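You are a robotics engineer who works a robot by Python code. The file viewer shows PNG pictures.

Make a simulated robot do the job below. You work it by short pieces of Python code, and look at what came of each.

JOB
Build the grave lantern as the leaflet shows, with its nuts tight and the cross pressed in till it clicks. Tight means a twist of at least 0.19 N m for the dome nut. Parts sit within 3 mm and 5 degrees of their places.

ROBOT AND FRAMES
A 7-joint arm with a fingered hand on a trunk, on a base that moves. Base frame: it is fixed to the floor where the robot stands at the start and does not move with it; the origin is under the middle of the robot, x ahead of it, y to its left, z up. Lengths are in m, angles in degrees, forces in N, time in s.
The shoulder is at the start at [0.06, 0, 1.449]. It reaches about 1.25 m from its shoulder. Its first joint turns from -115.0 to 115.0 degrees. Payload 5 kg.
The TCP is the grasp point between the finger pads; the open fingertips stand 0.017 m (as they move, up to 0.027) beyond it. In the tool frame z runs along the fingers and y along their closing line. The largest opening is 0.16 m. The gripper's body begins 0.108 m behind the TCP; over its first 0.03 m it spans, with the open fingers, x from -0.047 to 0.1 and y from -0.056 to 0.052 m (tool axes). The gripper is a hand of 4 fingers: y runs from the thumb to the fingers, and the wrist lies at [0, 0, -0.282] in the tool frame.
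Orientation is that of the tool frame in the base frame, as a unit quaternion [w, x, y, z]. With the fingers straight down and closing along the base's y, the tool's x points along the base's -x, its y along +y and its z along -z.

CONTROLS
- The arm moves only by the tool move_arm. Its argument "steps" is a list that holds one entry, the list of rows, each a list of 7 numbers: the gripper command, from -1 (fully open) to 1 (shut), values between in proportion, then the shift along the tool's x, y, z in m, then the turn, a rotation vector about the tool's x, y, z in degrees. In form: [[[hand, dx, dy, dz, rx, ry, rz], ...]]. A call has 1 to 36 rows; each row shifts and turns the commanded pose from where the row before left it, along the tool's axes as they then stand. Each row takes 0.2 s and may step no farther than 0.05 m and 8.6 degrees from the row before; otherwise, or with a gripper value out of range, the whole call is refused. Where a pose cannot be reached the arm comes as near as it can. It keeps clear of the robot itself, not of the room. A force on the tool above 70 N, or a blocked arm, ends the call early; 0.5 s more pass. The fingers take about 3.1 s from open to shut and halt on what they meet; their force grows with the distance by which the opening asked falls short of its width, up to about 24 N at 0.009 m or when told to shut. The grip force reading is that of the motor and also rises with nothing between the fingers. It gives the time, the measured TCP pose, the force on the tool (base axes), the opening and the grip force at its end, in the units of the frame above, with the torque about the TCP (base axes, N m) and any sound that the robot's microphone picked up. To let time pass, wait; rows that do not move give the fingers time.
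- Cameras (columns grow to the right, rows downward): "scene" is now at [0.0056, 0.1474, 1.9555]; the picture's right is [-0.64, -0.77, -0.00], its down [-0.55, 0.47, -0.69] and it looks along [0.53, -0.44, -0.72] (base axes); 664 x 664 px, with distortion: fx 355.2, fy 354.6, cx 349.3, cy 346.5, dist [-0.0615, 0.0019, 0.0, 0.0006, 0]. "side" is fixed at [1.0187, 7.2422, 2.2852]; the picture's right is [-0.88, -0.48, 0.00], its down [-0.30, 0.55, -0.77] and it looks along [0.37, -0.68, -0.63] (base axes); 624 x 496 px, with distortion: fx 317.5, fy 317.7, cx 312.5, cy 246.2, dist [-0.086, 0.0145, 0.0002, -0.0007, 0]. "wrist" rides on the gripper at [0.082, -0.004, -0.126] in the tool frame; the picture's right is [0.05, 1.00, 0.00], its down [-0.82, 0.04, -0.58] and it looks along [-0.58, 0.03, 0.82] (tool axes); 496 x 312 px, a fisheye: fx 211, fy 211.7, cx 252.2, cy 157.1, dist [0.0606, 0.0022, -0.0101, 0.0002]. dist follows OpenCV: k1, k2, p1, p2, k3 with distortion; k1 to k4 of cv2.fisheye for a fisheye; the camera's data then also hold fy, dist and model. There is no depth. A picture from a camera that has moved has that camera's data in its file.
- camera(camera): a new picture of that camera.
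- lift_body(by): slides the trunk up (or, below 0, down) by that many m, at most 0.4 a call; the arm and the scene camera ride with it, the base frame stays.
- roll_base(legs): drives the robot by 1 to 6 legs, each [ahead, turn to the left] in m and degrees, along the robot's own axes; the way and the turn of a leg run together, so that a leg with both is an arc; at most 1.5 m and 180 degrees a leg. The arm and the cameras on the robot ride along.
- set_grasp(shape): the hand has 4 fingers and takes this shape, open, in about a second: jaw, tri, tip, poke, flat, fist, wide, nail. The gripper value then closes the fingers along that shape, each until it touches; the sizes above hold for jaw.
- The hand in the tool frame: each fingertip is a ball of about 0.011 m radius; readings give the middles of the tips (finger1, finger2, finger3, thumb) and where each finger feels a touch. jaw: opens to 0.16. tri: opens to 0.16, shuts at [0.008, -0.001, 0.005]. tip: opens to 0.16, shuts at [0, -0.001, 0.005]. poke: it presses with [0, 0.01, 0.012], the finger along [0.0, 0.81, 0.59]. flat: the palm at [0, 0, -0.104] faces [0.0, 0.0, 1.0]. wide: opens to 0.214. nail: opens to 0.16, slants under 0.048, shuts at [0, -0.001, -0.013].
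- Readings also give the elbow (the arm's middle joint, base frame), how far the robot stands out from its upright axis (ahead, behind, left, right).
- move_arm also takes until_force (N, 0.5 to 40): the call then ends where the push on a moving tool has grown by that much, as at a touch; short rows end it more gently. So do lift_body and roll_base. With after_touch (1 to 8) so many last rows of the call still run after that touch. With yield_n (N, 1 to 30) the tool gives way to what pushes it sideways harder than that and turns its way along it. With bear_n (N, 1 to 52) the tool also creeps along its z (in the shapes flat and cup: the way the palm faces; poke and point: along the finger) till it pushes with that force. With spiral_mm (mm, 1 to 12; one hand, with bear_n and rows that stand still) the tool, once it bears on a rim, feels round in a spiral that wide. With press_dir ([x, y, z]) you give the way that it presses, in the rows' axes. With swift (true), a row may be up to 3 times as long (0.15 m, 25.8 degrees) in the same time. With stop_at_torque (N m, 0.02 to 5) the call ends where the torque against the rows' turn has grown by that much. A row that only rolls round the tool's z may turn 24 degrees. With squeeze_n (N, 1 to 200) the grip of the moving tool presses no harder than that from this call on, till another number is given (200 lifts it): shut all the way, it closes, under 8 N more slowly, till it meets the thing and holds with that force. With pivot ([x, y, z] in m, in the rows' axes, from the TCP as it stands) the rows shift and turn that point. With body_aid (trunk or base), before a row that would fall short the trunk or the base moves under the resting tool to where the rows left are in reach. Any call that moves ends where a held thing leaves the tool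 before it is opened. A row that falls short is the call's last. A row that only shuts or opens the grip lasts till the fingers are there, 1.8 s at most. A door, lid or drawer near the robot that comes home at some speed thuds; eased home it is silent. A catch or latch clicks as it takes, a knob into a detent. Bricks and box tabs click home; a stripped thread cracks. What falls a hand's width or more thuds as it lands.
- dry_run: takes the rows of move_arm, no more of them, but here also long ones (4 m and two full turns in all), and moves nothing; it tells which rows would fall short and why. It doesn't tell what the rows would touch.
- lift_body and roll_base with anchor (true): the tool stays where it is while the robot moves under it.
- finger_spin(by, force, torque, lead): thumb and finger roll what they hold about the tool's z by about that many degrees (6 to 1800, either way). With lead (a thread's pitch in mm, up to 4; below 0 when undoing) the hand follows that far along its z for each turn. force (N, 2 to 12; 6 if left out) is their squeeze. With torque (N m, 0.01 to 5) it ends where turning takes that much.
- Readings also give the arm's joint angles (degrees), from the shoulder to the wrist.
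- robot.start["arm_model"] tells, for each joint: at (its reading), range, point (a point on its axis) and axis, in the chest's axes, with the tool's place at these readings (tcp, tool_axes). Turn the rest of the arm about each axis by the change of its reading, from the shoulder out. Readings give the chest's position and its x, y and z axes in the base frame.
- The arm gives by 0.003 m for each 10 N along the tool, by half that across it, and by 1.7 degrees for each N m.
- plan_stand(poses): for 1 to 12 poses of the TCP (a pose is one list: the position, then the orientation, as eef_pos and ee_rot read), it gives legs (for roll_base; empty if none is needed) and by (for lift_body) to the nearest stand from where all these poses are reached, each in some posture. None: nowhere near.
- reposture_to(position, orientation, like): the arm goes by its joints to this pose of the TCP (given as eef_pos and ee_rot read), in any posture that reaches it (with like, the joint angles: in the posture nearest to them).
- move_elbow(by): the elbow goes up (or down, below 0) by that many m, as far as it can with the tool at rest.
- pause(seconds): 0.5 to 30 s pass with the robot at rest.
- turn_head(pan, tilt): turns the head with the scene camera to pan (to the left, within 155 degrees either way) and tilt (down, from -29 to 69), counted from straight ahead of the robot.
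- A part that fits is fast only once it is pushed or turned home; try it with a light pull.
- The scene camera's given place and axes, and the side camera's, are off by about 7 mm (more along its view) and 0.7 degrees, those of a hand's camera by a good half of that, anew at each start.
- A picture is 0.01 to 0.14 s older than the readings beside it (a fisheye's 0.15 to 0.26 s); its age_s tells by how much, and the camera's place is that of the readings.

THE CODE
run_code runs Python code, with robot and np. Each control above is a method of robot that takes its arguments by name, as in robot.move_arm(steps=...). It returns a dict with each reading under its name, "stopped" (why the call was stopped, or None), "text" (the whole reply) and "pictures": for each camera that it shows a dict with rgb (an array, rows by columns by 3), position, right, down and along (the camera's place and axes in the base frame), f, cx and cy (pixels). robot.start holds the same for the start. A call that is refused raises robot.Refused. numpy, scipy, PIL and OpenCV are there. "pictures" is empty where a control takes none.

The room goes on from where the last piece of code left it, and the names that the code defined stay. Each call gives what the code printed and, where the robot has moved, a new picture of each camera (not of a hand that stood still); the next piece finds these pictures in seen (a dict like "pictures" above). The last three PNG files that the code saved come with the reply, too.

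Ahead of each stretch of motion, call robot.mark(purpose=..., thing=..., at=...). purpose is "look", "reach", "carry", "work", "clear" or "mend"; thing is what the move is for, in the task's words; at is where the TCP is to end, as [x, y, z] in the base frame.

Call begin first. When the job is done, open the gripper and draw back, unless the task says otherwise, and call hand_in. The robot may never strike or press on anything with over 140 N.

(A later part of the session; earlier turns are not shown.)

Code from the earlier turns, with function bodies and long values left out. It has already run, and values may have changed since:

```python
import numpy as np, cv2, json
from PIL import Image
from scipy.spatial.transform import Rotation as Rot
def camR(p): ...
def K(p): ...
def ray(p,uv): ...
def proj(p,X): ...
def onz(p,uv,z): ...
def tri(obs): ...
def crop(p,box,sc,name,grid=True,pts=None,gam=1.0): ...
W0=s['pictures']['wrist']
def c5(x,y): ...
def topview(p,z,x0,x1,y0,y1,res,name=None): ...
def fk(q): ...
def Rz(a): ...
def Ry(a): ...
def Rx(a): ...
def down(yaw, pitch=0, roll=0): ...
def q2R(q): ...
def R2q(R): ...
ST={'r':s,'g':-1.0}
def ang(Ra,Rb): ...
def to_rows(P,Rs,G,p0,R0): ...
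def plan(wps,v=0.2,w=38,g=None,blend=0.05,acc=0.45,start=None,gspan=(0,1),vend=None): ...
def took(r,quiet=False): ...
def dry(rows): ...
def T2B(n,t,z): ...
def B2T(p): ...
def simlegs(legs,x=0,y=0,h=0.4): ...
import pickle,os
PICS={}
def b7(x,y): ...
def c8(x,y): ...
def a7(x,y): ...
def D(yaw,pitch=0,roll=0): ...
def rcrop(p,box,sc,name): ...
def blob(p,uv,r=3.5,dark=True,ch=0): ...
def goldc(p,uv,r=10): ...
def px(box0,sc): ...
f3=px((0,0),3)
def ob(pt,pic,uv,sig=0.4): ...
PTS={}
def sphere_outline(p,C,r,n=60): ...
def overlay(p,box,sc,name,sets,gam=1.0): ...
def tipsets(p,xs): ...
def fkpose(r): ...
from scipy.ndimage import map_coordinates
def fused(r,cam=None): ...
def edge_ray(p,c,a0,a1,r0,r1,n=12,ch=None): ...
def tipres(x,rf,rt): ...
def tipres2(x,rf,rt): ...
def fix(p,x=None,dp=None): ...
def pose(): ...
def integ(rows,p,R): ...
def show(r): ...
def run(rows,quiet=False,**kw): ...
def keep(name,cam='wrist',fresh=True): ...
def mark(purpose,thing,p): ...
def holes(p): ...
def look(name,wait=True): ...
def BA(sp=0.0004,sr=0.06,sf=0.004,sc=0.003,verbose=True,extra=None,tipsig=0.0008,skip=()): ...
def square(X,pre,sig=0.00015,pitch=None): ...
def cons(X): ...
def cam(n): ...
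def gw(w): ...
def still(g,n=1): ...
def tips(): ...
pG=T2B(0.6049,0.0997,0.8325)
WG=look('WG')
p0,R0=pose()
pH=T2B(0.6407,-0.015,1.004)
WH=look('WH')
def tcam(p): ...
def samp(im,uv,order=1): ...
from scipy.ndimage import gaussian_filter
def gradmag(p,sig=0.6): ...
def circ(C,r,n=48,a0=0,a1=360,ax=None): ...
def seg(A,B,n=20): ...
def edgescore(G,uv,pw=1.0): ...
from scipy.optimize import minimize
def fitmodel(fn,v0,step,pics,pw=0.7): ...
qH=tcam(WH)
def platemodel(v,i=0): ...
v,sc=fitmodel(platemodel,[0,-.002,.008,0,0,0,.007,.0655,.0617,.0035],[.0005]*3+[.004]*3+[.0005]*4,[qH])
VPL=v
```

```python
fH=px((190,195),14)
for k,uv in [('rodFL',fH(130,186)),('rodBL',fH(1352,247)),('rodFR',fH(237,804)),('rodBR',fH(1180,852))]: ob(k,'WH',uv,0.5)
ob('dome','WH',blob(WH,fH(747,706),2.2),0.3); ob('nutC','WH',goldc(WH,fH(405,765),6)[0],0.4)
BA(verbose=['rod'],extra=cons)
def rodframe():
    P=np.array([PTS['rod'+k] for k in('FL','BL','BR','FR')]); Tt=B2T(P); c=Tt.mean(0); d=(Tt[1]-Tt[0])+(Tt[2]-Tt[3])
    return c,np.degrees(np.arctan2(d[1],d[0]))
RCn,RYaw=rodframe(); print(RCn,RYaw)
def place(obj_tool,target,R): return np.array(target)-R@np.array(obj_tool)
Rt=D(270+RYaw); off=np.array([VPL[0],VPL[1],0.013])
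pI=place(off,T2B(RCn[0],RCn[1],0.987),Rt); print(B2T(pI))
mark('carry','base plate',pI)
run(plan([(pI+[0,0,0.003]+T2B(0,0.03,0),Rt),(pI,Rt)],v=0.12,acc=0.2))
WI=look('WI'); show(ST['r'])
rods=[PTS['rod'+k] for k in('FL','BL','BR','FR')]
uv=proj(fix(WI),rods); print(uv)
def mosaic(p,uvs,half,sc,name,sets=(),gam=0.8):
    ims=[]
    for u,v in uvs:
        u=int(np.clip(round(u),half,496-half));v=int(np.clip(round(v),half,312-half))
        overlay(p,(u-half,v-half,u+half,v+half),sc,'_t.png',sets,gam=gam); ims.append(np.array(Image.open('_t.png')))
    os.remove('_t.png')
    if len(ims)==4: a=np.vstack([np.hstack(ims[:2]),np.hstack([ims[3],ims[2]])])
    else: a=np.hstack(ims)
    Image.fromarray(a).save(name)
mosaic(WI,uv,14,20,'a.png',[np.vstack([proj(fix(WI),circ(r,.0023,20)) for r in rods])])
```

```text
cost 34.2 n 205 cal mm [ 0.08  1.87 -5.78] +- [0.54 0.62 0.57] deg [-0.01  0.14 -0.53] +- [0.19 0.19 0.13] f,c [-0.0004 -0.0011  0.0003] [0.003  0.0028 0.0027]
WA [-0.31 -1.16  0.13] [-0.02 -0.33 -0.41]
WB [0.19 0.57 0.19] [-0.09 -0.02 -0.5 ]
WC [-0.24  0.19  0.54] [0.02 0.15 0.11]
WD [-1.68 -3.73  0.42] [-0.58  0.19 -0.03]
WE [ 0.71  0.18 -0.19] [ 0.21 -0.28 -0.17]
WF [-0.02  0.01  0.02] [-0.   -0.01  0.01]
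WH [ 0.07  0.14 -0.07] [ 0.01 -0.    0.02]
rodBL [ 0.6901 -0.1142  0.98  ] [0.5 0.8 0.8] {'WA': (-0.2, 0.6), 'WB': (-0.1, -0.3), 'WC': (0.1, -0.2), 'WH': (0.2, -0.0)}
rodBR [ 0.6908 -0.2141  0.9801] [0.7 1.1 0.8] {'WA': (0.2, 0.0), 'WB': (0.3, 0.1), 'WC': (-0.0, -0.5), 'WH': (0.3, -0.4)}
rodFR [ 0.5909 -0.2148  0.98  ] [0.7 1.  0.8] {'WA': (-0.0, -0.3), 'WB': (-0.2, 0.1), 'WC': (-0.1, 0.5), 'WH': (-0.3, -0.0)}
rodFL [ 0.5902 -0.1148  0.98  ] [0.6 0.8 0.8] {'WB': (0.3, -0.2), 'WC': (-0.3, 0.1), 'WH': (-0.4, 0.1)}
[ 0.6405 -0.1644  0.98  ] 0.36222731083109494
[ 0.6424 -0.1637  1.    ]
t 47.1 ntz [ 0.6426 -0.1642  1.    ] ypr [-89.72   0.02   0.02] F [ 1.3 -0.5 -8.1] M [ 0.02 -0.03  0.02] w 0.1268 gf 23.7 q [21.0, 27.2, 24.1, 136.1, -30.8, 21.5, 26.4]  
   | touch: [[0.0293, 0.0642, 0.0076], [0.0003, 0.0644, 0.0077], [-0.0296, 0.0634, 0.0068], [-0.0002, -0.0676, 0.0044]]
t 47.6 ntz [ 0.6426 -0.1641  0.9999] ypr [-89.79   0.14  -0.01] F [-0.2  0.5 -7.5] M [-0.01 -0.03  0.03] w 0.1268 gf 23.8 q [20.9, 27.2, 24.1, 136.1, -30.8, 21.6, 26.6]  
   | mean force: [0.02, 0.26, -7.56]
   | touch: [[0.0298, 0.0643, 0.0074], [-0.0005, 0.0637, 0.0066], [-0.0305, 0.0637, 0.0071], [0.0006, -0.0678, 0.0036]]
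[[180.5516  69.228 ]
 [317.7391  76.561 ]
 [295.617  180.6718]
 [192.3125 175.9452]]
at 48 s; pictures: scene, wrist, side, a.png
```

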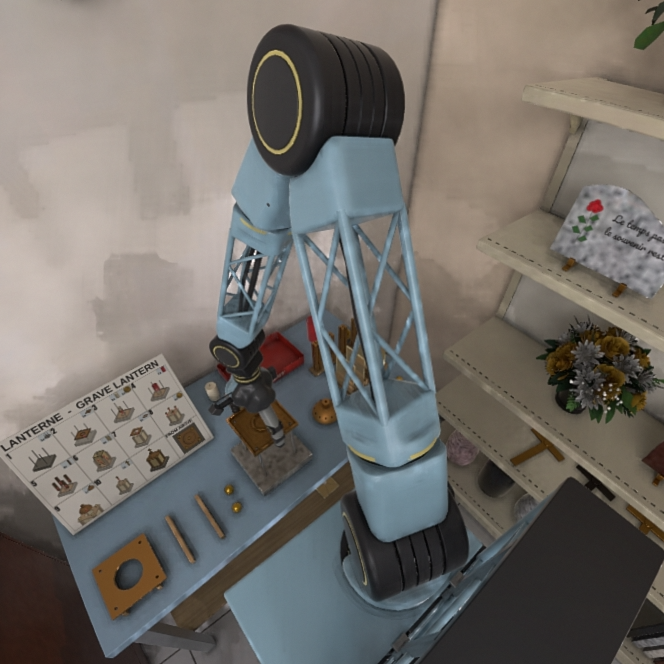

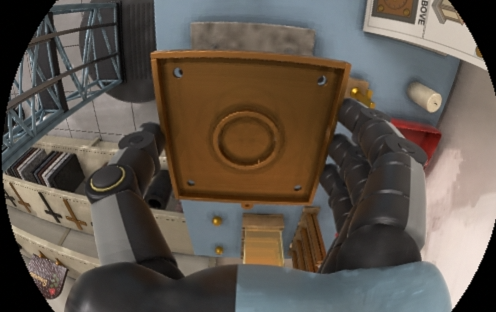

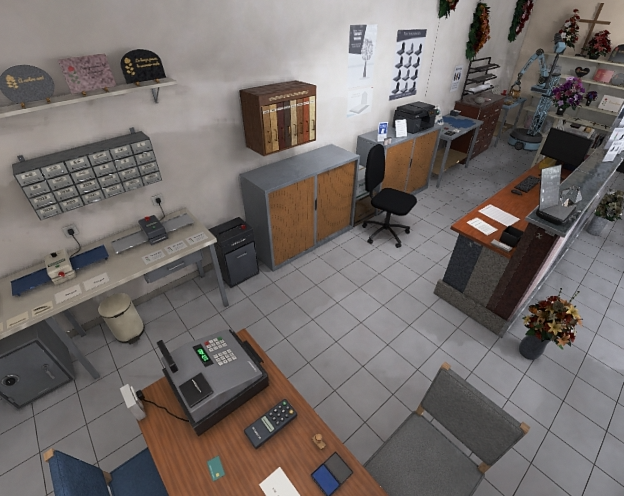

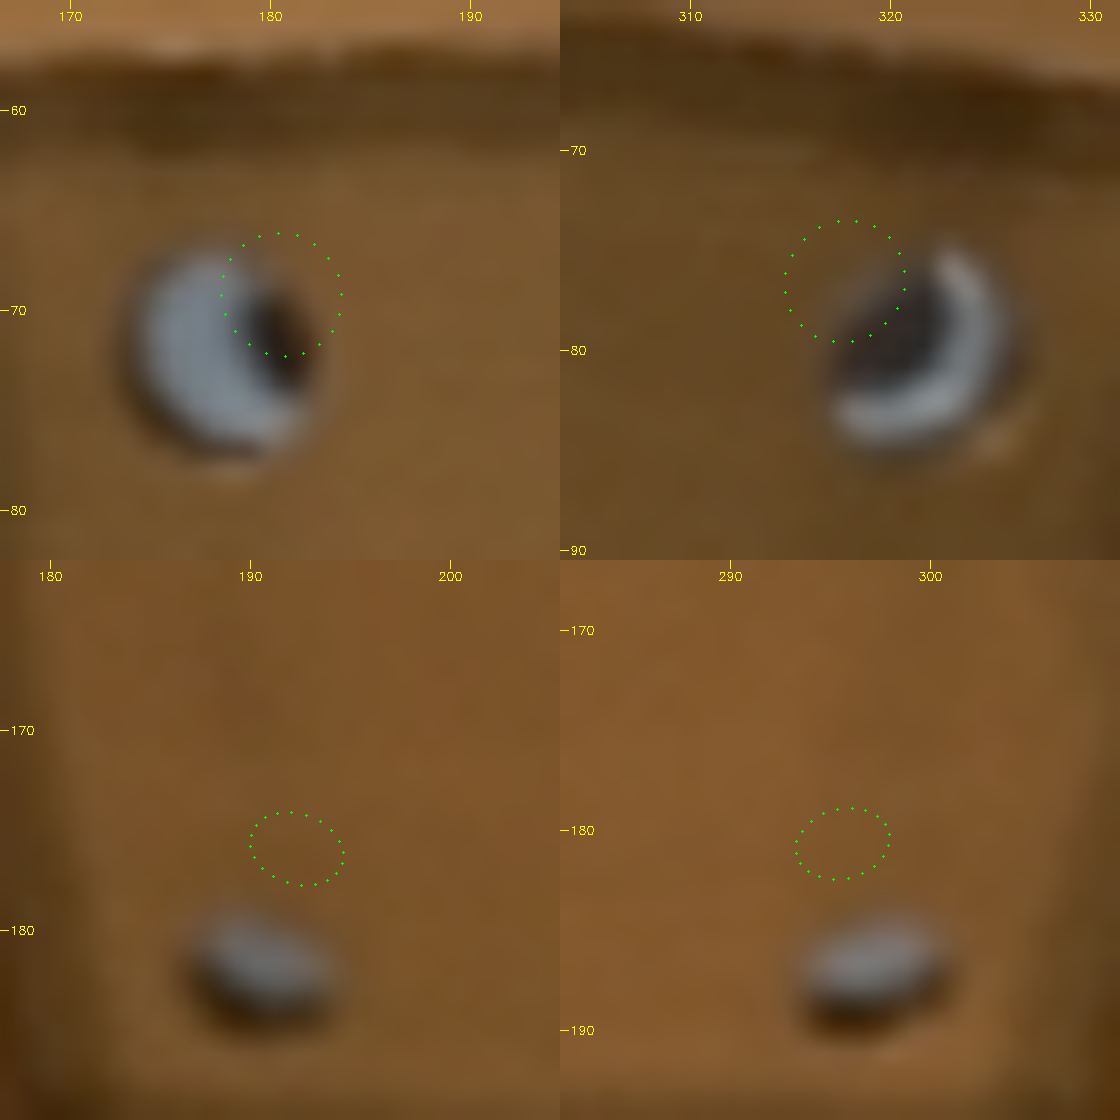

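```python
def rel(d,r=(0,0,0),n=1,g=None):
    g=ST['g'] if g is None else g
    return [[g]+[float(x)/n for x in d]+[float(x)/n for x in r] for _ in range(n)]
qI=tcam(WI)
print(onz(qI,[(182,71),(319.4,79)],0.020))
mark('carry','base plate',pI+[0,0,-0.005])
run(rel([-0.0014,0.0009,0.005],[0,0,-0.2],n=2),until_force=4)
WJ=look('WJ'); show(ST['r'])
qJ=tcam(WJ)
hs=[np.array([VPL[0]+sx*.05,VPL[1]+sy*.05,0.015]) for sx,sy in((1,-1),(1,1),(-1,1),(-1,-1))]
mosaic(WJ,proj(qJ,hs),12,22,'a.png',[np.vstack([proj(qJ,circ(h,.0025,20)) for h in hs])])
```

```text
[[ 0.0481 -0.0513  0.02  ]
 [ 0.0481  0.0494  0.02  ]]
t 48.5 ntz [ 0.6433 -0.1655  0.9952] ypr [-89.68   0.12  -0.05] F [ 0.2  0.4 -7.2] M [0.01 0.   0.  ] w 0.1268 gf 23.8 q [20.6, 27.8, 23.5, 136.0, -31.2, 21.2, 26.7]  
   | touch: [[0.0289, 0.0641, 0.0069], [-0.0004, 0.0644, 0.0075], [-0.0303, 0.064, 0.0069], [0.0001, -0.0676, 0.0039]]
t 49.0 ntz [ 0.643  -0.1654  0.9954] ypr [-89.82   0.08  -0.04] F [ 0.7  0.  -7.3] M [ 0.03 -0.02 -0.04] w 0.1268 gf 23.9 q [20.6, 27.8, 23.5, 136.0, -31.2, 21.1, 26.8]  
   | mean force: [0.2, 0.4, -7.43]
   | touch: [[0.0296, 0.0638, 0.007], [-0.0002, 0.0638, 0.0072], [-0.0301, 0.0644, 0.0065], [-0.0002, -0.0677, 0.0039]]
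at 49 s; pictures: scene, wrist, side, a.png
```

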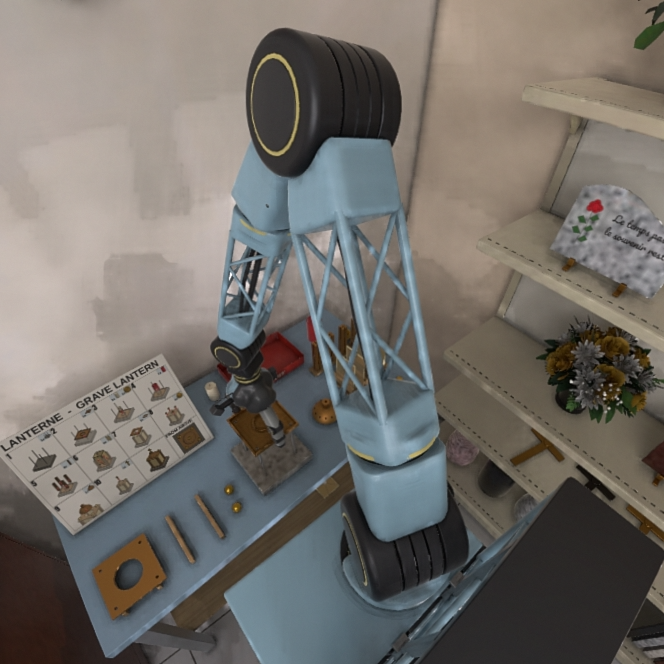

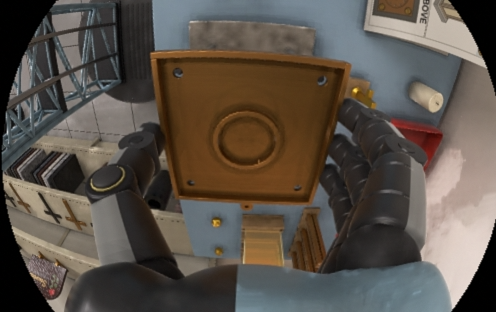

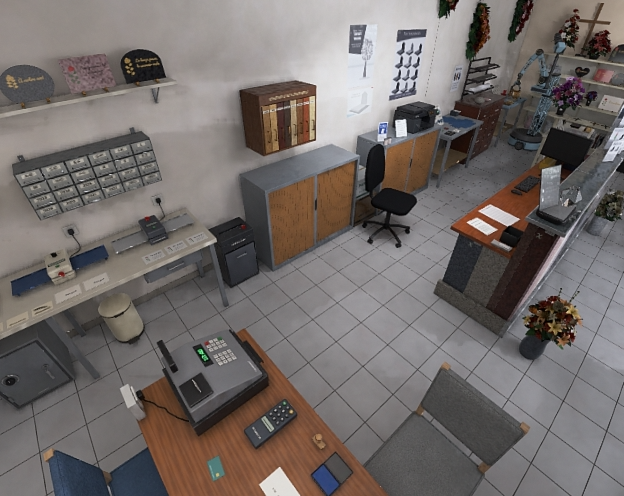

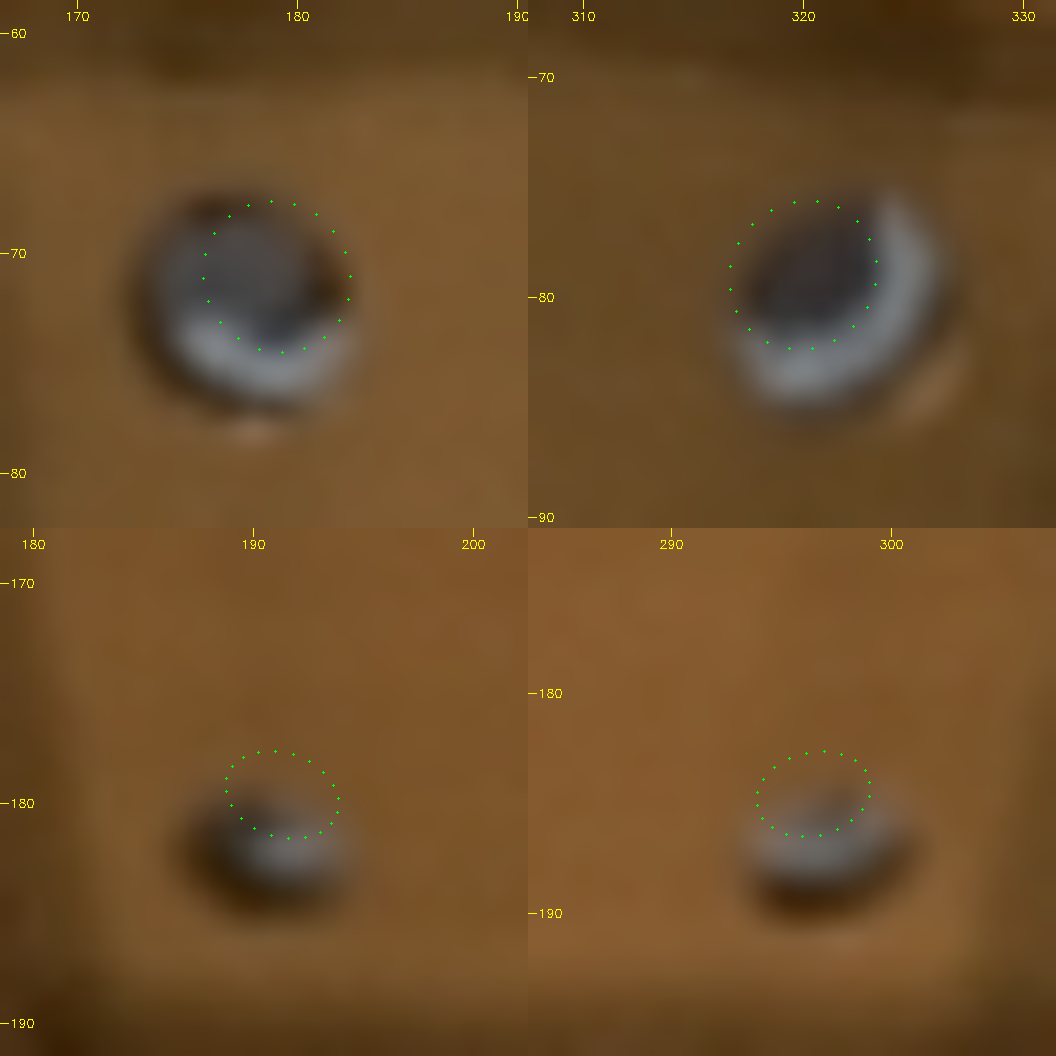

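```python
def vline(dz,step=0.005,dxy=(0,0),R=None,first=None):
    p0,R0=pose(); n=int(np.ceil(abs(dz)/step)); f=np.arange(1,n+1)/n
    P=[p0+np.array([0,0,dz*k])+T2B(dxy[0],dxy[1],0)*min(1,k*n/2) for k in f]
    Rs=[R0 if R is None else R0@Rot.from_rotvec(min(1,k*n/2)*Rot.from_matrix(R0.T@R).as_rotvec()).as_matrix() for k in f]
    return to_rows(P,Rs,[ST['g']]*n,p0,R0)
p0,R0=pose()
mark('carry','base plate',[p0[0],p0[1],0.845])
r=run(vline(0.842-p0[2],0.005),until_force=6)
WK=look('WK'); show(ST['r']); tips()
```

```text
t 55.9 ntz [ 0.6438 -0.165   0.8489] ypr [-89.49   0.12  -0.03] F [-0.5 -0.4 -7.4] M [-0.02 -0.07  0.01] w 0.1262 gf 24.1 q [1.0, 45.5, 1.5, 133.0, -38.7, 1.9, 35.2] STOP stopped in row 31: the force on the tool changed by as much as was asked; the commanded pose now lies on the row's line, as far along as the tool got
   | touch: [[0.0304, 0.0639, 0.0071], [-0.0002, 0.0639, 0.0077], [-0.0302, 0.0639, 0.0064], [-0.0004, -0.068, 0.0044]]
   | stopped in row 31: the force on the tool changed by as much as was asked; the commanded pose now lies on the row's line, as far along as the tool got
t 56.4 ntz [ 0.6436 -0.1645  0.8488] ypr [-89.39   0.09  -0.03] F [-0.2 -0.2 -7.4] M [-0.01 -0.03 -0.01] w 0.1262 gf 23.8 q [1.0, 45.5, 1.6, 133.0, -38.8, 1.9, 35.2]  
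   | mean force: [-0.19, 0.0, -7.39]
   | touch: [[0.03, 0.0648, 0.0072], [0.0007, 0.064, 0.0071], [-0.0298, 0.0636, 0.0067], [0.0003, -0.068, 0.0037]]
tips [[0.0297, 0.0714, 0.0072], [0.0003, 0.0716, 0.0069], [-0.0299, 0.0719, 0.0065], [-0.0004, -0.0785, 0.0051]] {'touch': [[0.03, 0.0648, 0.0072], [0.0007, 0.064, 0.0071], [-0.0298, 0.0636, 0.0067], [0.0003, -0.068, 0.0037]]}
at 56 s; pictures: scene, wrist, side
```

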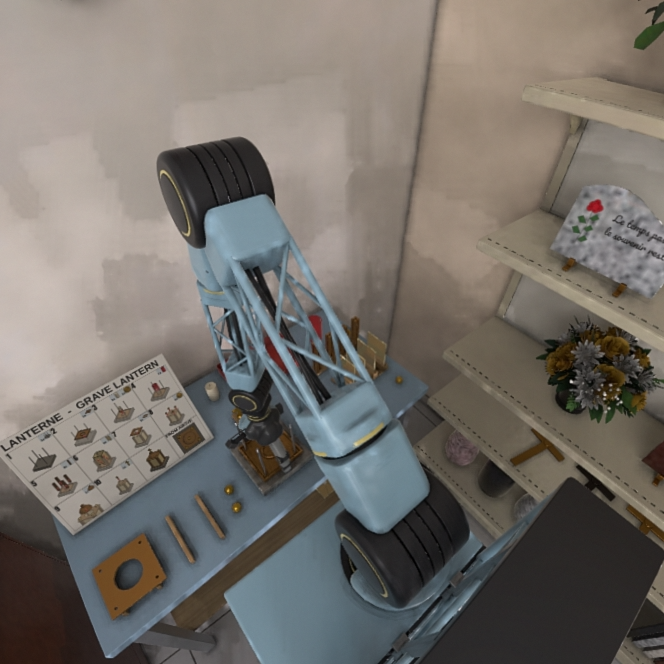

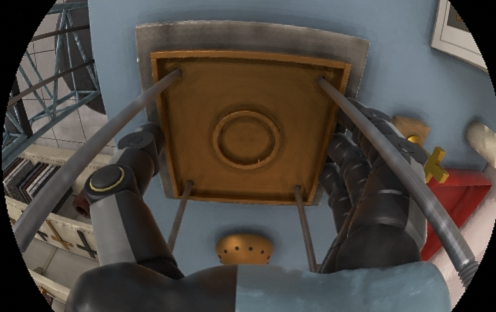

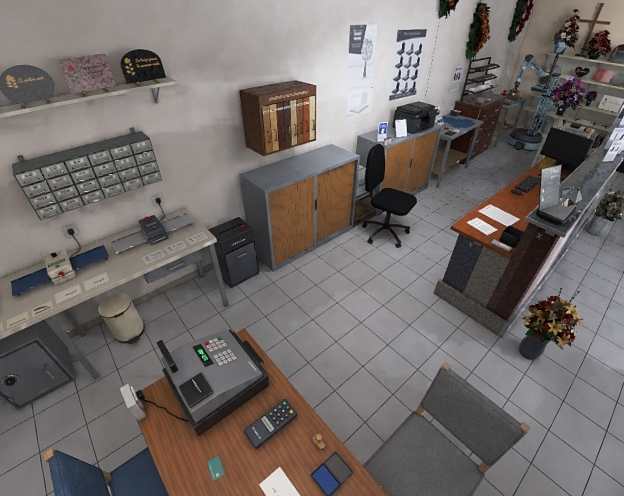

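```python
crop(WK,(120,5,390,215),5,'a.png',gam=0.8,pts=proj(fix(WK),[PTS['st'+k] for k in('FL','BL','BR','FR')]))
```

```text
at 56 s; pictures: a.png
```

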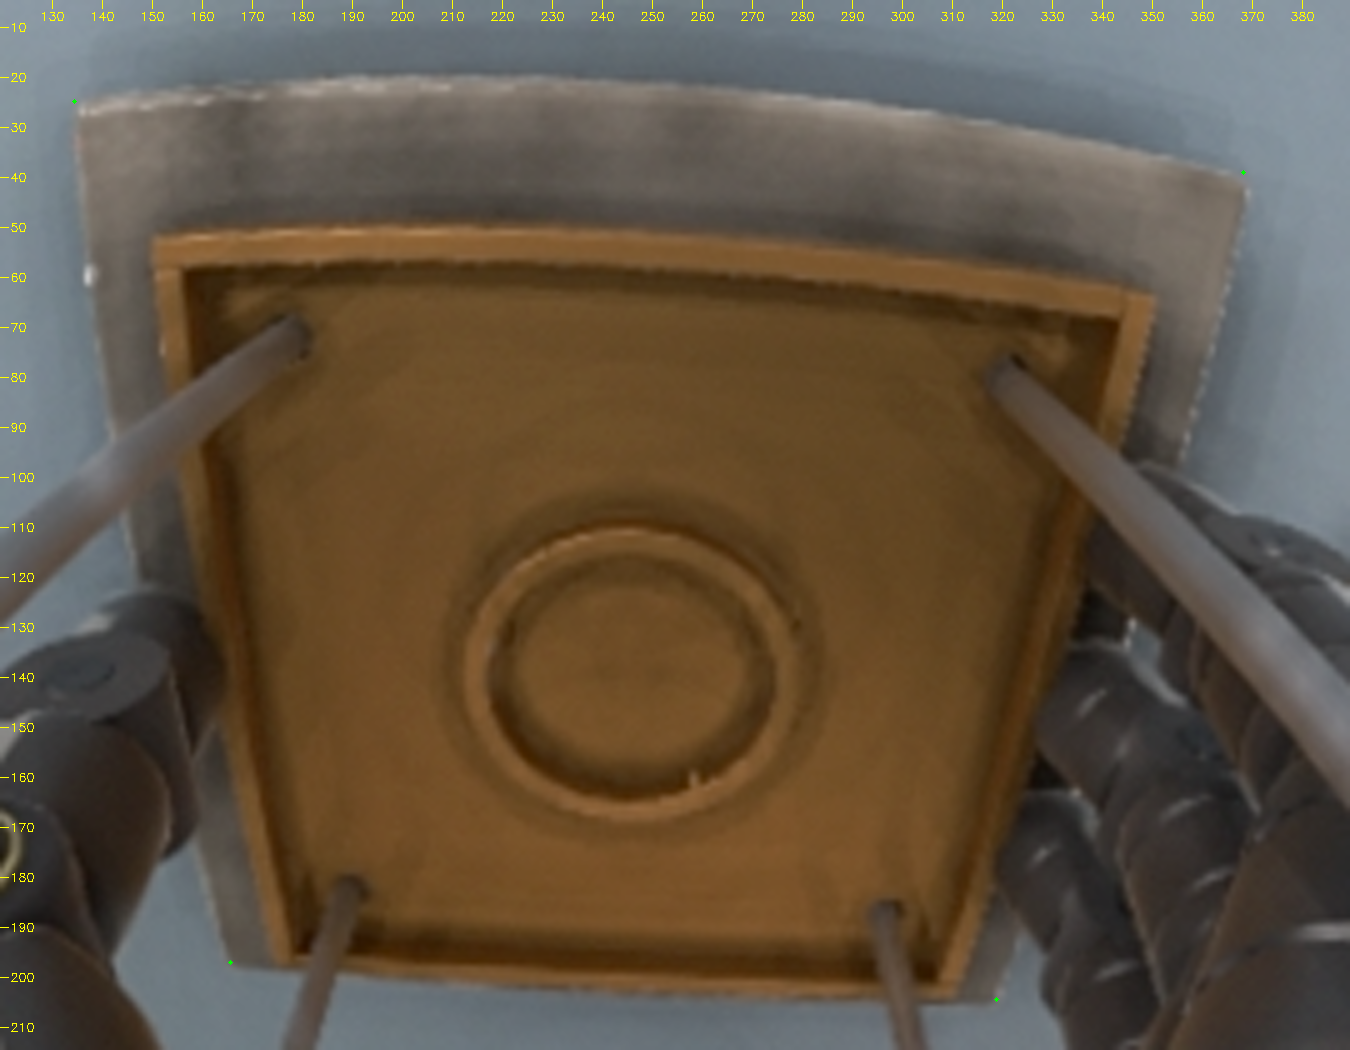

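```python
p0,R0=pose()
mark('clear','base plate',[p0[0],p0[1],1.015])
run(rel([0,0,0.0028])+still(gw(0.129))+still(gw(0.134))+still(gw(0.146)))
p0,R0=pose()
run(plan([([p0[0],p0[1],1.015],None)],v=0.15,acc=0.3))
WL=look('WL'); crop(WL,(130,10,430,280),5,'a.png',gam=0.8,pts=proj(fix(WL),[PTS[a+k] for a in ('st','rod') for k in('FL','BL','BR','FR')]))
```

```text
t 58.6 ntz [ 0.6437 -0.1647  0.8466] ypr [-89.41   0.09  -0.04] F [1.  0.1 1. ] M [ 0.01 -0.01  0.  ] w 0.1445 gf 0.2 q [0.9, 45.8, 1.4, 132.9, -38.7, 1.7, 35.2]  
   | mean force: [-0.79, 0.49, 1.6]
t 60.9 ntz [ 0.6433 -0.1648  1.0152] ypr [-89.39   0.11  -0.05] F [ 1.1 -0.5 -0.4] M [-0.02  0.    0.05] w 0.1447 gf 0.1 q [22.5, 25.5, 25.9, 135.9, -28.5, 23.5, 23.9]
at 61 s; pictures: scene, wrist, side, a.png
```

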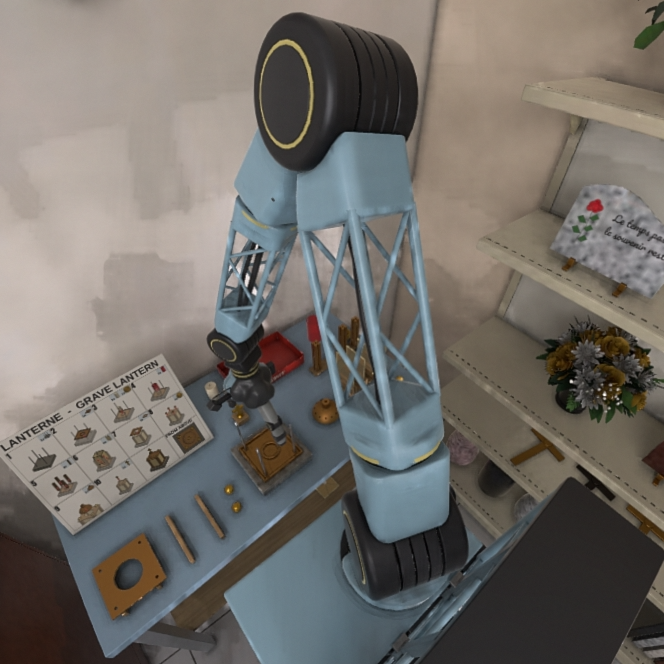

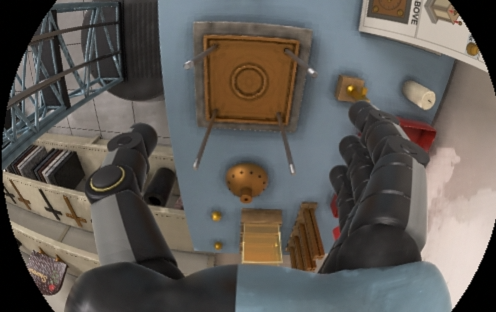

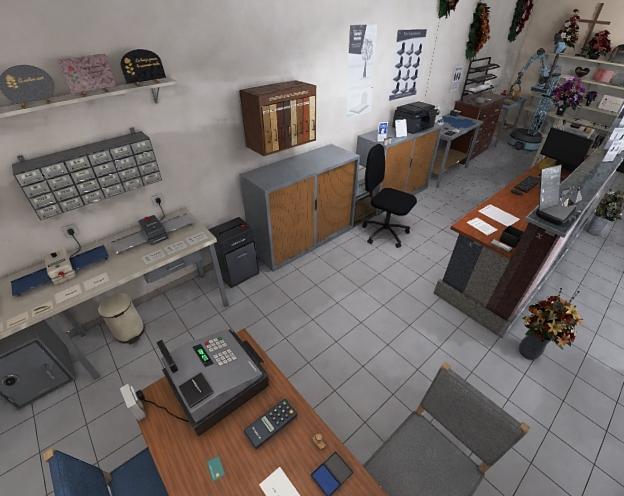

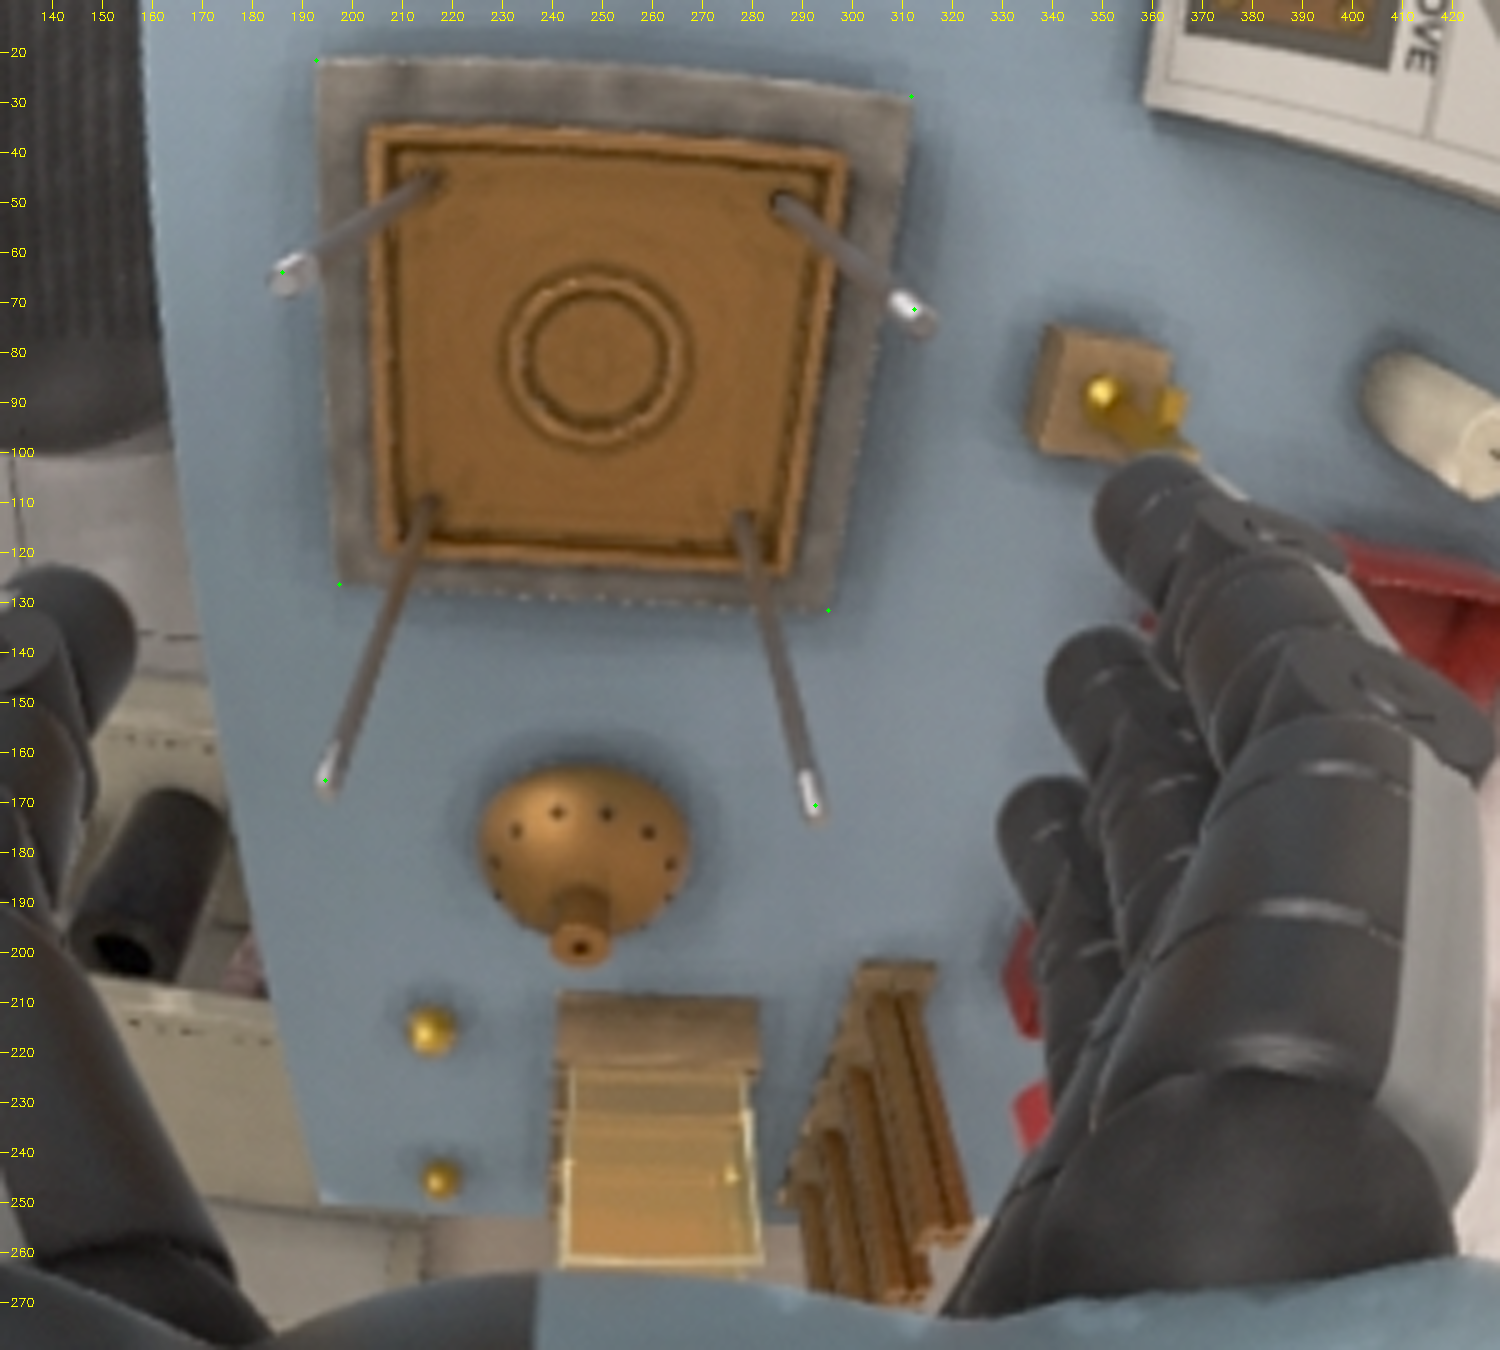

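```python
fL=px((130,10),5)
for k,uv in [('rodFL',fL(286,277)),('rodBL',fL(918,315)),('rodFR',fL(327,781)),('rodBR',fL(814,809))]: ob(k,'WL',uv,0.5)
for k,uv in [('stFL',fL(318,62)),('stBL',fL(914,100)),('stFR',fL(340,586)),('stBR',fL(829,612))]: ob(k,'WL',uv,0.7)
for k,uv in [('stFL',(134.6,25.8)),('stBL',(369.3,39.6)),('stFR',(165.6,197.3)),('stBR',(319,204.5))]: ob(k,'WK',uv,0.7)
ob('dome','WL',blob(WL,fL(580,946),2.4),0.3); ob('nutC','WL',goldc(WL,fL(432,1031),7)[0],0.4); ob('nutD','WL',goldc(WL,fL(440,1181),6)[0],0.4)
pM=T2B(0.80,-0.50,1.03)
mark('reach','candle cup',pM)
run(plan([(pM,D(270))],v=0.22,acc=0.4))
WM=look('WM'); crop(WM,(100,0,400,280),5,'a.png',gam=0.8)
```

```text
t 64.2 ntz [ 0.7997 -0.5003  1.0292] ypr [-89.86  -0.02  -0.07] F [-0.1 -0.4  0.7] M [-0.01 -0.06  0.01] w 0.1447 gf 0.1 q [47.4, 43.6, 27.6, 97.7, -26.7, 45.5, -10.5]
at 65 s; pictures: scene, wrist, side, a.png
```

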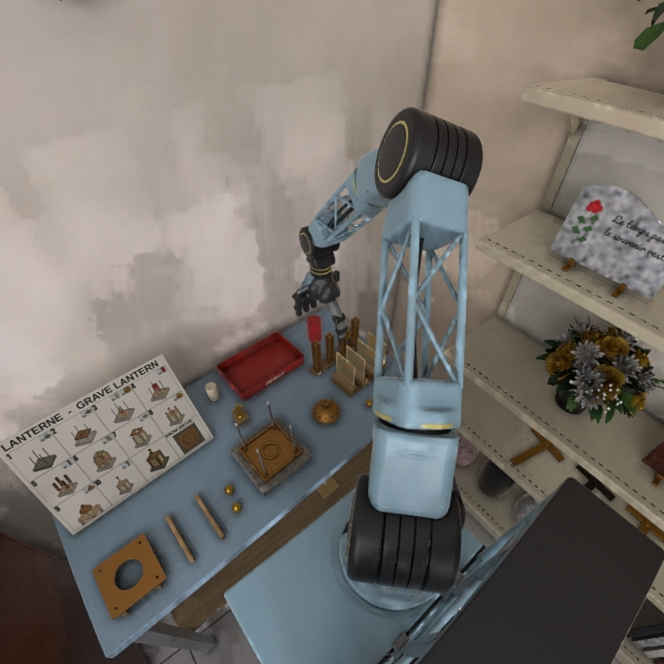

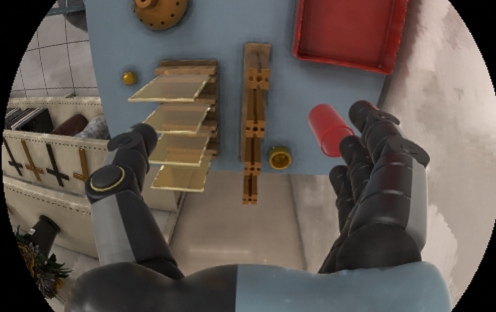

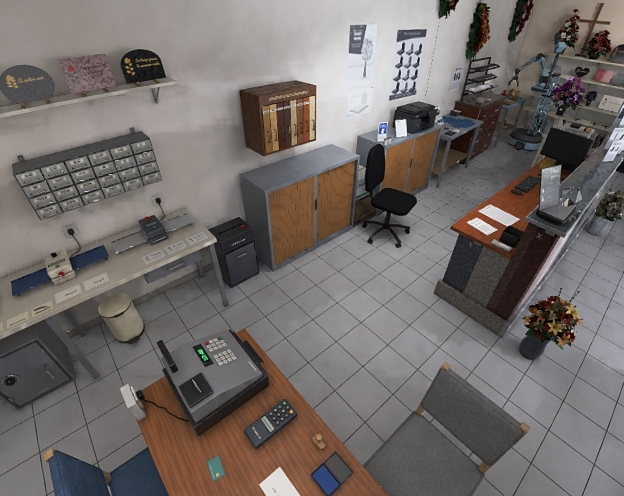

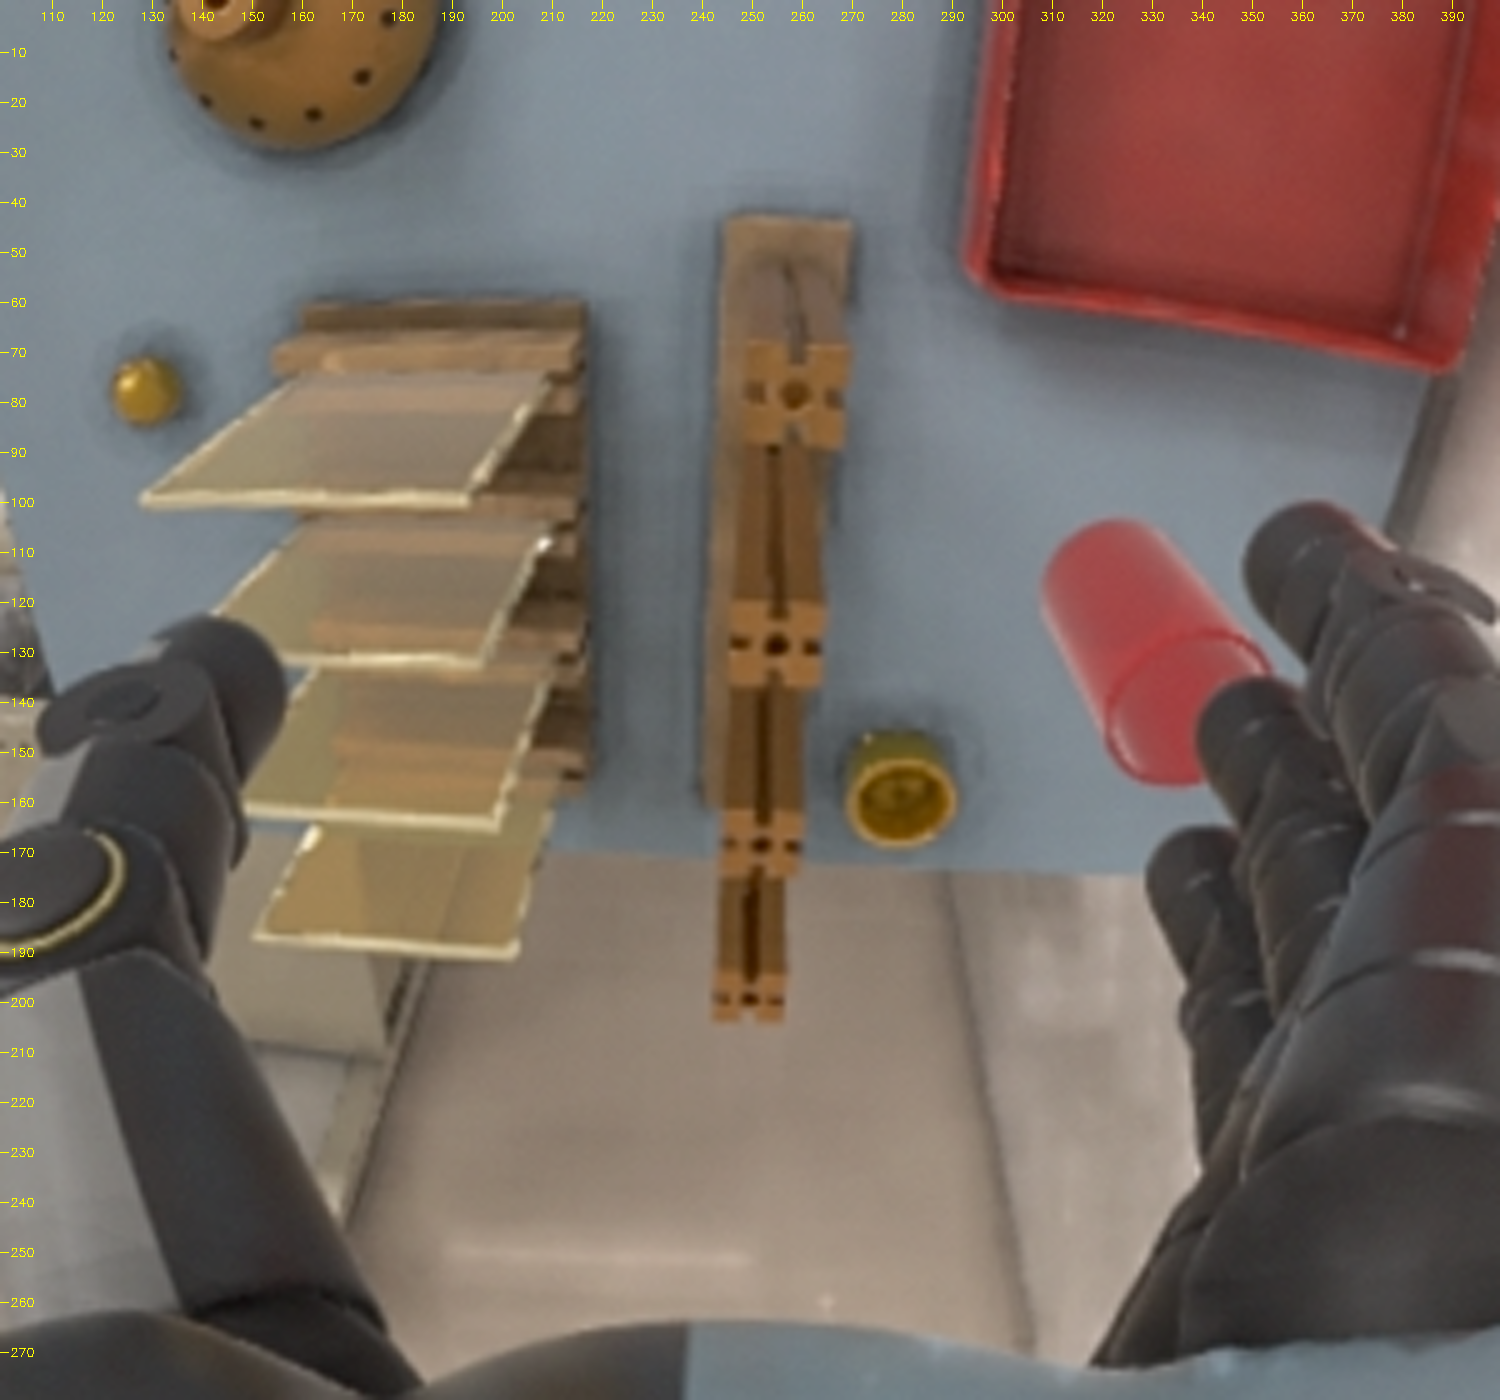

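```python
fM=px((100,0),5)
ob('nutC','WM',goldc(WM,fM(146,392),9)[0],0.4)
ob('pane1F','WM',fM(141,499),0.6); ob('pane1B','WM',fM(470,502),0.6)
ob('pane1F','WB',f3(1343,384),0.7); ob('pane1B','WB',f3(1402,240),0.7)
ob('pane1F','WL',fL(560,1257),0.7); ob('pane1B','WL',fL(762,1260),0.7)
ob('pane4F','WM',fM(254,936),0.6); ob('pane4F','WB',f3(1460,414),0.7)
ob('rackFL','WM',fM(727,218),0.7); ob('rackFL','WL',fL(859,975),1.0); ob('rackFL','WB',f3(1217,76),1.0)
BA(verbose=['rod','pane','nut','rack','dome','st'],extra=cons)
cM=cam('WM')
for z in (0.95,0.96,0.97): print(z,B2T(onz(cM,[fM(795,395),fM(777,644),fM(762,845),fM(750,999)],z)))
print('cup',[B2T(onz(cM,[fM(846,800),fM(957,802),fM(901,800)],z)) for z in (0.82,0.825,0.83)])
print('cup bottom near edge',B2T(onz(cM,[fM(900,728)],0.80)))
print('glass bot',B2T(onz(cM,[fM(1043,585),fM(1115,519)],0.80)),'top',[B2T(onz(cM,[fM(1106,725),fM(1200,630),fM(1175,786)],z)) for z in (0.89,0.9,0.91)])
print('table end',B2T(onz(cM,[fM(700,858),fM(1100,876),fM(1400,470)],0.80)))
X,e=tri([(cM,fM(901,790)),(fix(PICS['W1']),(188,256.5))]); print(B2T(X),e)
```

```text
cost 40.9 n 247 cal mm [ 0.29  1.75 -5.89] +- [0.43 0.5  0.51] deg [ 0.    0.15 -0.58] +- [0.17 0.16 0.11] f,c [ 0.0007 -0.0017 -0.0005] [0.0025 0.0028 0.0026]
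WA [-0.15 -1.36 -0.24] [ 0.   -0.33 -0.51]
WB [0.41 0.03 0.02] [-0.01 -0.03 -0.63]
WC [ 0.02 -0.04  0.78] [0.08 0.18 0.02]
WD [-1.55 -3.71  0.59] [-0.55  0.21 -0.08]
WE [ 0.82  0.11 -0.2 ] [ 0.19 -0.29 -0.19]
WF [ 0.09 -0.06  0.02] [-0.01 -0.01  0.  ]
WH [ 0.07  0.08 -0.01] [ 0.01 -0.    0.01]
WK [-0.03  0.02 -0.06] [-0.    0.   -0.01]
WL [-0.08  0.25 -0.06] [ 0.02 -0.01  0.05]
WM [-0.04 -0.08  0.07] [-0.01  0.01  0.  ]
rodBL [ 0.6905 -0.1146  0.9799] [0.4 0.5 0.6] {'WA': (-0.3, 0.6), 'WB': (-0.2, -0.4), 'WC': (0.2, -0.2), 'WH': (0.3, 0.1), 'WL': (-0.4, 0.1)}
rodBR [ 0.691  -0.2146  0.98  ] [0.4 0.6 0.6] {'WA': (0.2, -0.1), 'WB': (0.4, 0.0), 'WC': (-0.0, -0.5), 'WH': (0.2, -0.4), 'WL': (0.2, -0.0)}
rodFR [ 0.591  -0.2152  0.9799] [0.4 0.6 0.6] {'WA': (0.1, -0.3), 'WB': (-0.2, 0.1), 'WC': (-0.1, 0.5), 'WH': (-0.3, -0.1), 'WL': (-0.0, 0.2)}
rodFL [ 0.5905 -0.1152  0.9799] [0.4 0.5 0.6] {'WB': (0.3, -0.3), 'WC': (-0.2, 0.1), 'WH': (-0.2, 0.1), 'WL': (-0.2, -0.3)}
stBL [ 0.7251 -0.0803  0.8279] [0.5 0.5 0.9] {'WA': (-0.1, -0.1), 'WB': (-0.8, 0.1), 'WC': (0.2, 0.6), 'WE': (1.0, -0.3), 'WL': (-0.2, -0.2), 'WK': (-0.4, 0.2)}
stBR [ 0.7266 -0.2487  0.8279] [0.6 0.9 0.9] {'WA': (-1.1, -1.0), 'WB': (-0.2, 0.5), 'WC': (-0.3, -0.2), 'WL': (-0.1, 0.0), 'WK': (0.0, 0.2)}
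stFR [ 0.5579 -0.2503  0.8279] [0.7 0.8 0.9] {'WA': (-0.4, 0.2), 'WB': (-0.3, -0.0), 'WC': (0.4, 0.7), 'WL': (-0.1, -0.1), 'WK': (0.2, 0.0)}
stFL [ 0.5565 -0.0819  0.8279] [0.6 0.5 0.9] {'WB': (0.5, 0.1), 'WC': (0.0, 0.2), 'WE': (-0.3, -0.1), 'WL': (-0.1, -0.1), 'WK': (0.0, -0.5)}
dome [ 0.6493 -0.3814  0.8638] [0.6 1.  1.1] {'WA': (0.1, 0.1), 'WB': (0.2, -0.0), 'WC': (0.0, 0.0), 'WH': (0.0, -0.0), 'WL': (0.1, -0.1)}
nutA [ 0.6334 -0.018   0.8099] [0.5 0.6 0.8] {'WA': (-0.1, -0.4), 'WB': (-0.3, 0.0), 'WC': (0.1, 0.0), 'WE': (-0.1, -0.1), 'WF': (-0.1, 0.1)}
nutB [ 0.5786 -0.0082  0.8099] [0.5 0.6 0.9] {'WB': (-0.1, -0.0), 'WC': (0.0, -0.1), 'WE': (-0.1, -0.0), 'WF': (-0.0, 0.2)}
nutC [ 0.5796 -0.5075  0.8088] [1.1 1.1 1.5] {'WC': (-0.1, -0.1), 'WH': (0.1, 0.0), 'WL': (0.2, -0.1), 'WM': (-0.2, 0.1)}
nutD [ 0.5775 -0.6562  0.8075] [3.9 6.9 4.9] {'WB': (-0.0, 0.0), 'WC': (-0.1, -0.3), 'WL': (0.1, 0.1)}
pane1F [ 0.6493 -0.5035  0.9323] [1.3 1.  1.7] {'WM': (0.0, 0.1), 'WB': (-0.5, 0.4), 'WL': (0.6, 0.2)}
pane1B [ 0.7349 -0.5043  0.9319] [1.  1.1 1.9] {'WM': (0.1, 0.0), 'WB': (-0.3, -0.0), 'WL': (-0.0, 0.4)}
pane4F [ 0.6522 -0.6439  0.9361] [3.3 3.3 3.7] {'WM': (-0.0, 0.0), 'WB': (-0.0, -0.1)}
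rackFL [ 0.7876 -0.4501  0.8073] [1.1 1.4 3.2] {'WM': (0.1, -0.0), 'WL': (0.8, -0.7), 'WB': (0.4, 0.9)}
0.95 [[ 0.8067 -0.4716  0.95  ]
 [ 0.8071 -0.5279  0.95  ]
 [ 0.8075 -0.5849  0.95  ]
 [ 0.8077 -0.6412  0.95  ]]
0.96 [[ 0.8062 -0.4691  0.96  ]
 [ 0.8066 -0.5227  0.96  ]
 [ 0.807  -0.577   0.96  ]
 [ 0.8072 -0.6307  0.96  ]]
0.97 [[ 0.8058 -0.4666  0.97  ]
 [ 0.8061 -0.5176  0.97  ]
 [ 0.8065 -0.5691  0.97  ]
 [ 0.8067 -0.6201  0.97  ]]
cup [array([[ 0.8459, -0.6625,  0.82  ],
       [ 0.8907, -0.6606,  0.82  ],
       [ 0.8679, -0.6611,  0.82  ]]), array([[ 0.8452, -0.6589,  0.825 ],
       [ 0.8894, -0.657 ,  0.825 ],
       [ 0.8669, -0.6575,  0.825 ]]), array([[ 0.8444, -0.6553,  0.83  ],
       [ 0.888 , -0.6535,  0.83  ],
       [ 0.8658, -0.6539,  0.83  ]])]
cup bottom near edge [[ 0.8667 -0.6398  0.8   ]]
glass bot [[ 0.9128 -0.5727  0.8   ]
 [ 0.9351 -0.5436  0.8   ]] top [array([[ 0.9136, -0.5788,  0.89  ],
       [ 0.9353, -0.5438,  0.89  ],
       [ 0.9434, -0.5999,  0.89  ]]), array([[ 0.9093, -0.5729,  0.9   ],
       [ 0.9302, -0.5392,  0.9   ],
       [ 0.938 , -0.5932,  0.9   ]]), array([[ 0.905 , -0.567 ,  0.91  ],
       [ 0.9251, -0.5345,  0.91  ],
       [ 0.9325, -0.5865,  0.91  ]])]
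table end [[ 0.7883 -0.7122  0.8   ]
 [ 0.9706 -0.7119  0.8   ]
 [ 1.0481 -0.5081  0.8   ]]
[ 0.8705 -0.6671  0.8055] [array([0.1, 0.3]), array([ 0.2, -0.1])]
at 65 s; pictures: none, as the robot has not moved
```

```python
S2=dict(seen['scene']); SA=PICS['S1']
crop(S2,(330,230,560,500),5,'a.png',gam=0.8,pts=proj(S2,[T2B(n,t,z) for n in (1.05,) for t in (-0.712,-0.8,-0.9,-1.0) for z in (0,0.8,1.2)]))
crop(W0,(0,60,260,312),5,'b.png',gam=0.8,pts=proj(W0,[T2B(n,t,0) for n in (0.6,0.8,1.05) for t in (-0.7,-0.8,-0.9,-1.0)]))
print(B2T(onz(W0,[(160,148),(205,165),(155,143),(180,131)],0)))
```

```text
[[ 1.0648 -1.0381  0.    ]
 [ 1.0937 -0.7016  0.    ]
 [ 1.0361 -1.0784  0.    ]
 [ 0.8843 -0.9208  0.    ]]
at 65 s; pictures: a.png, b.png
```

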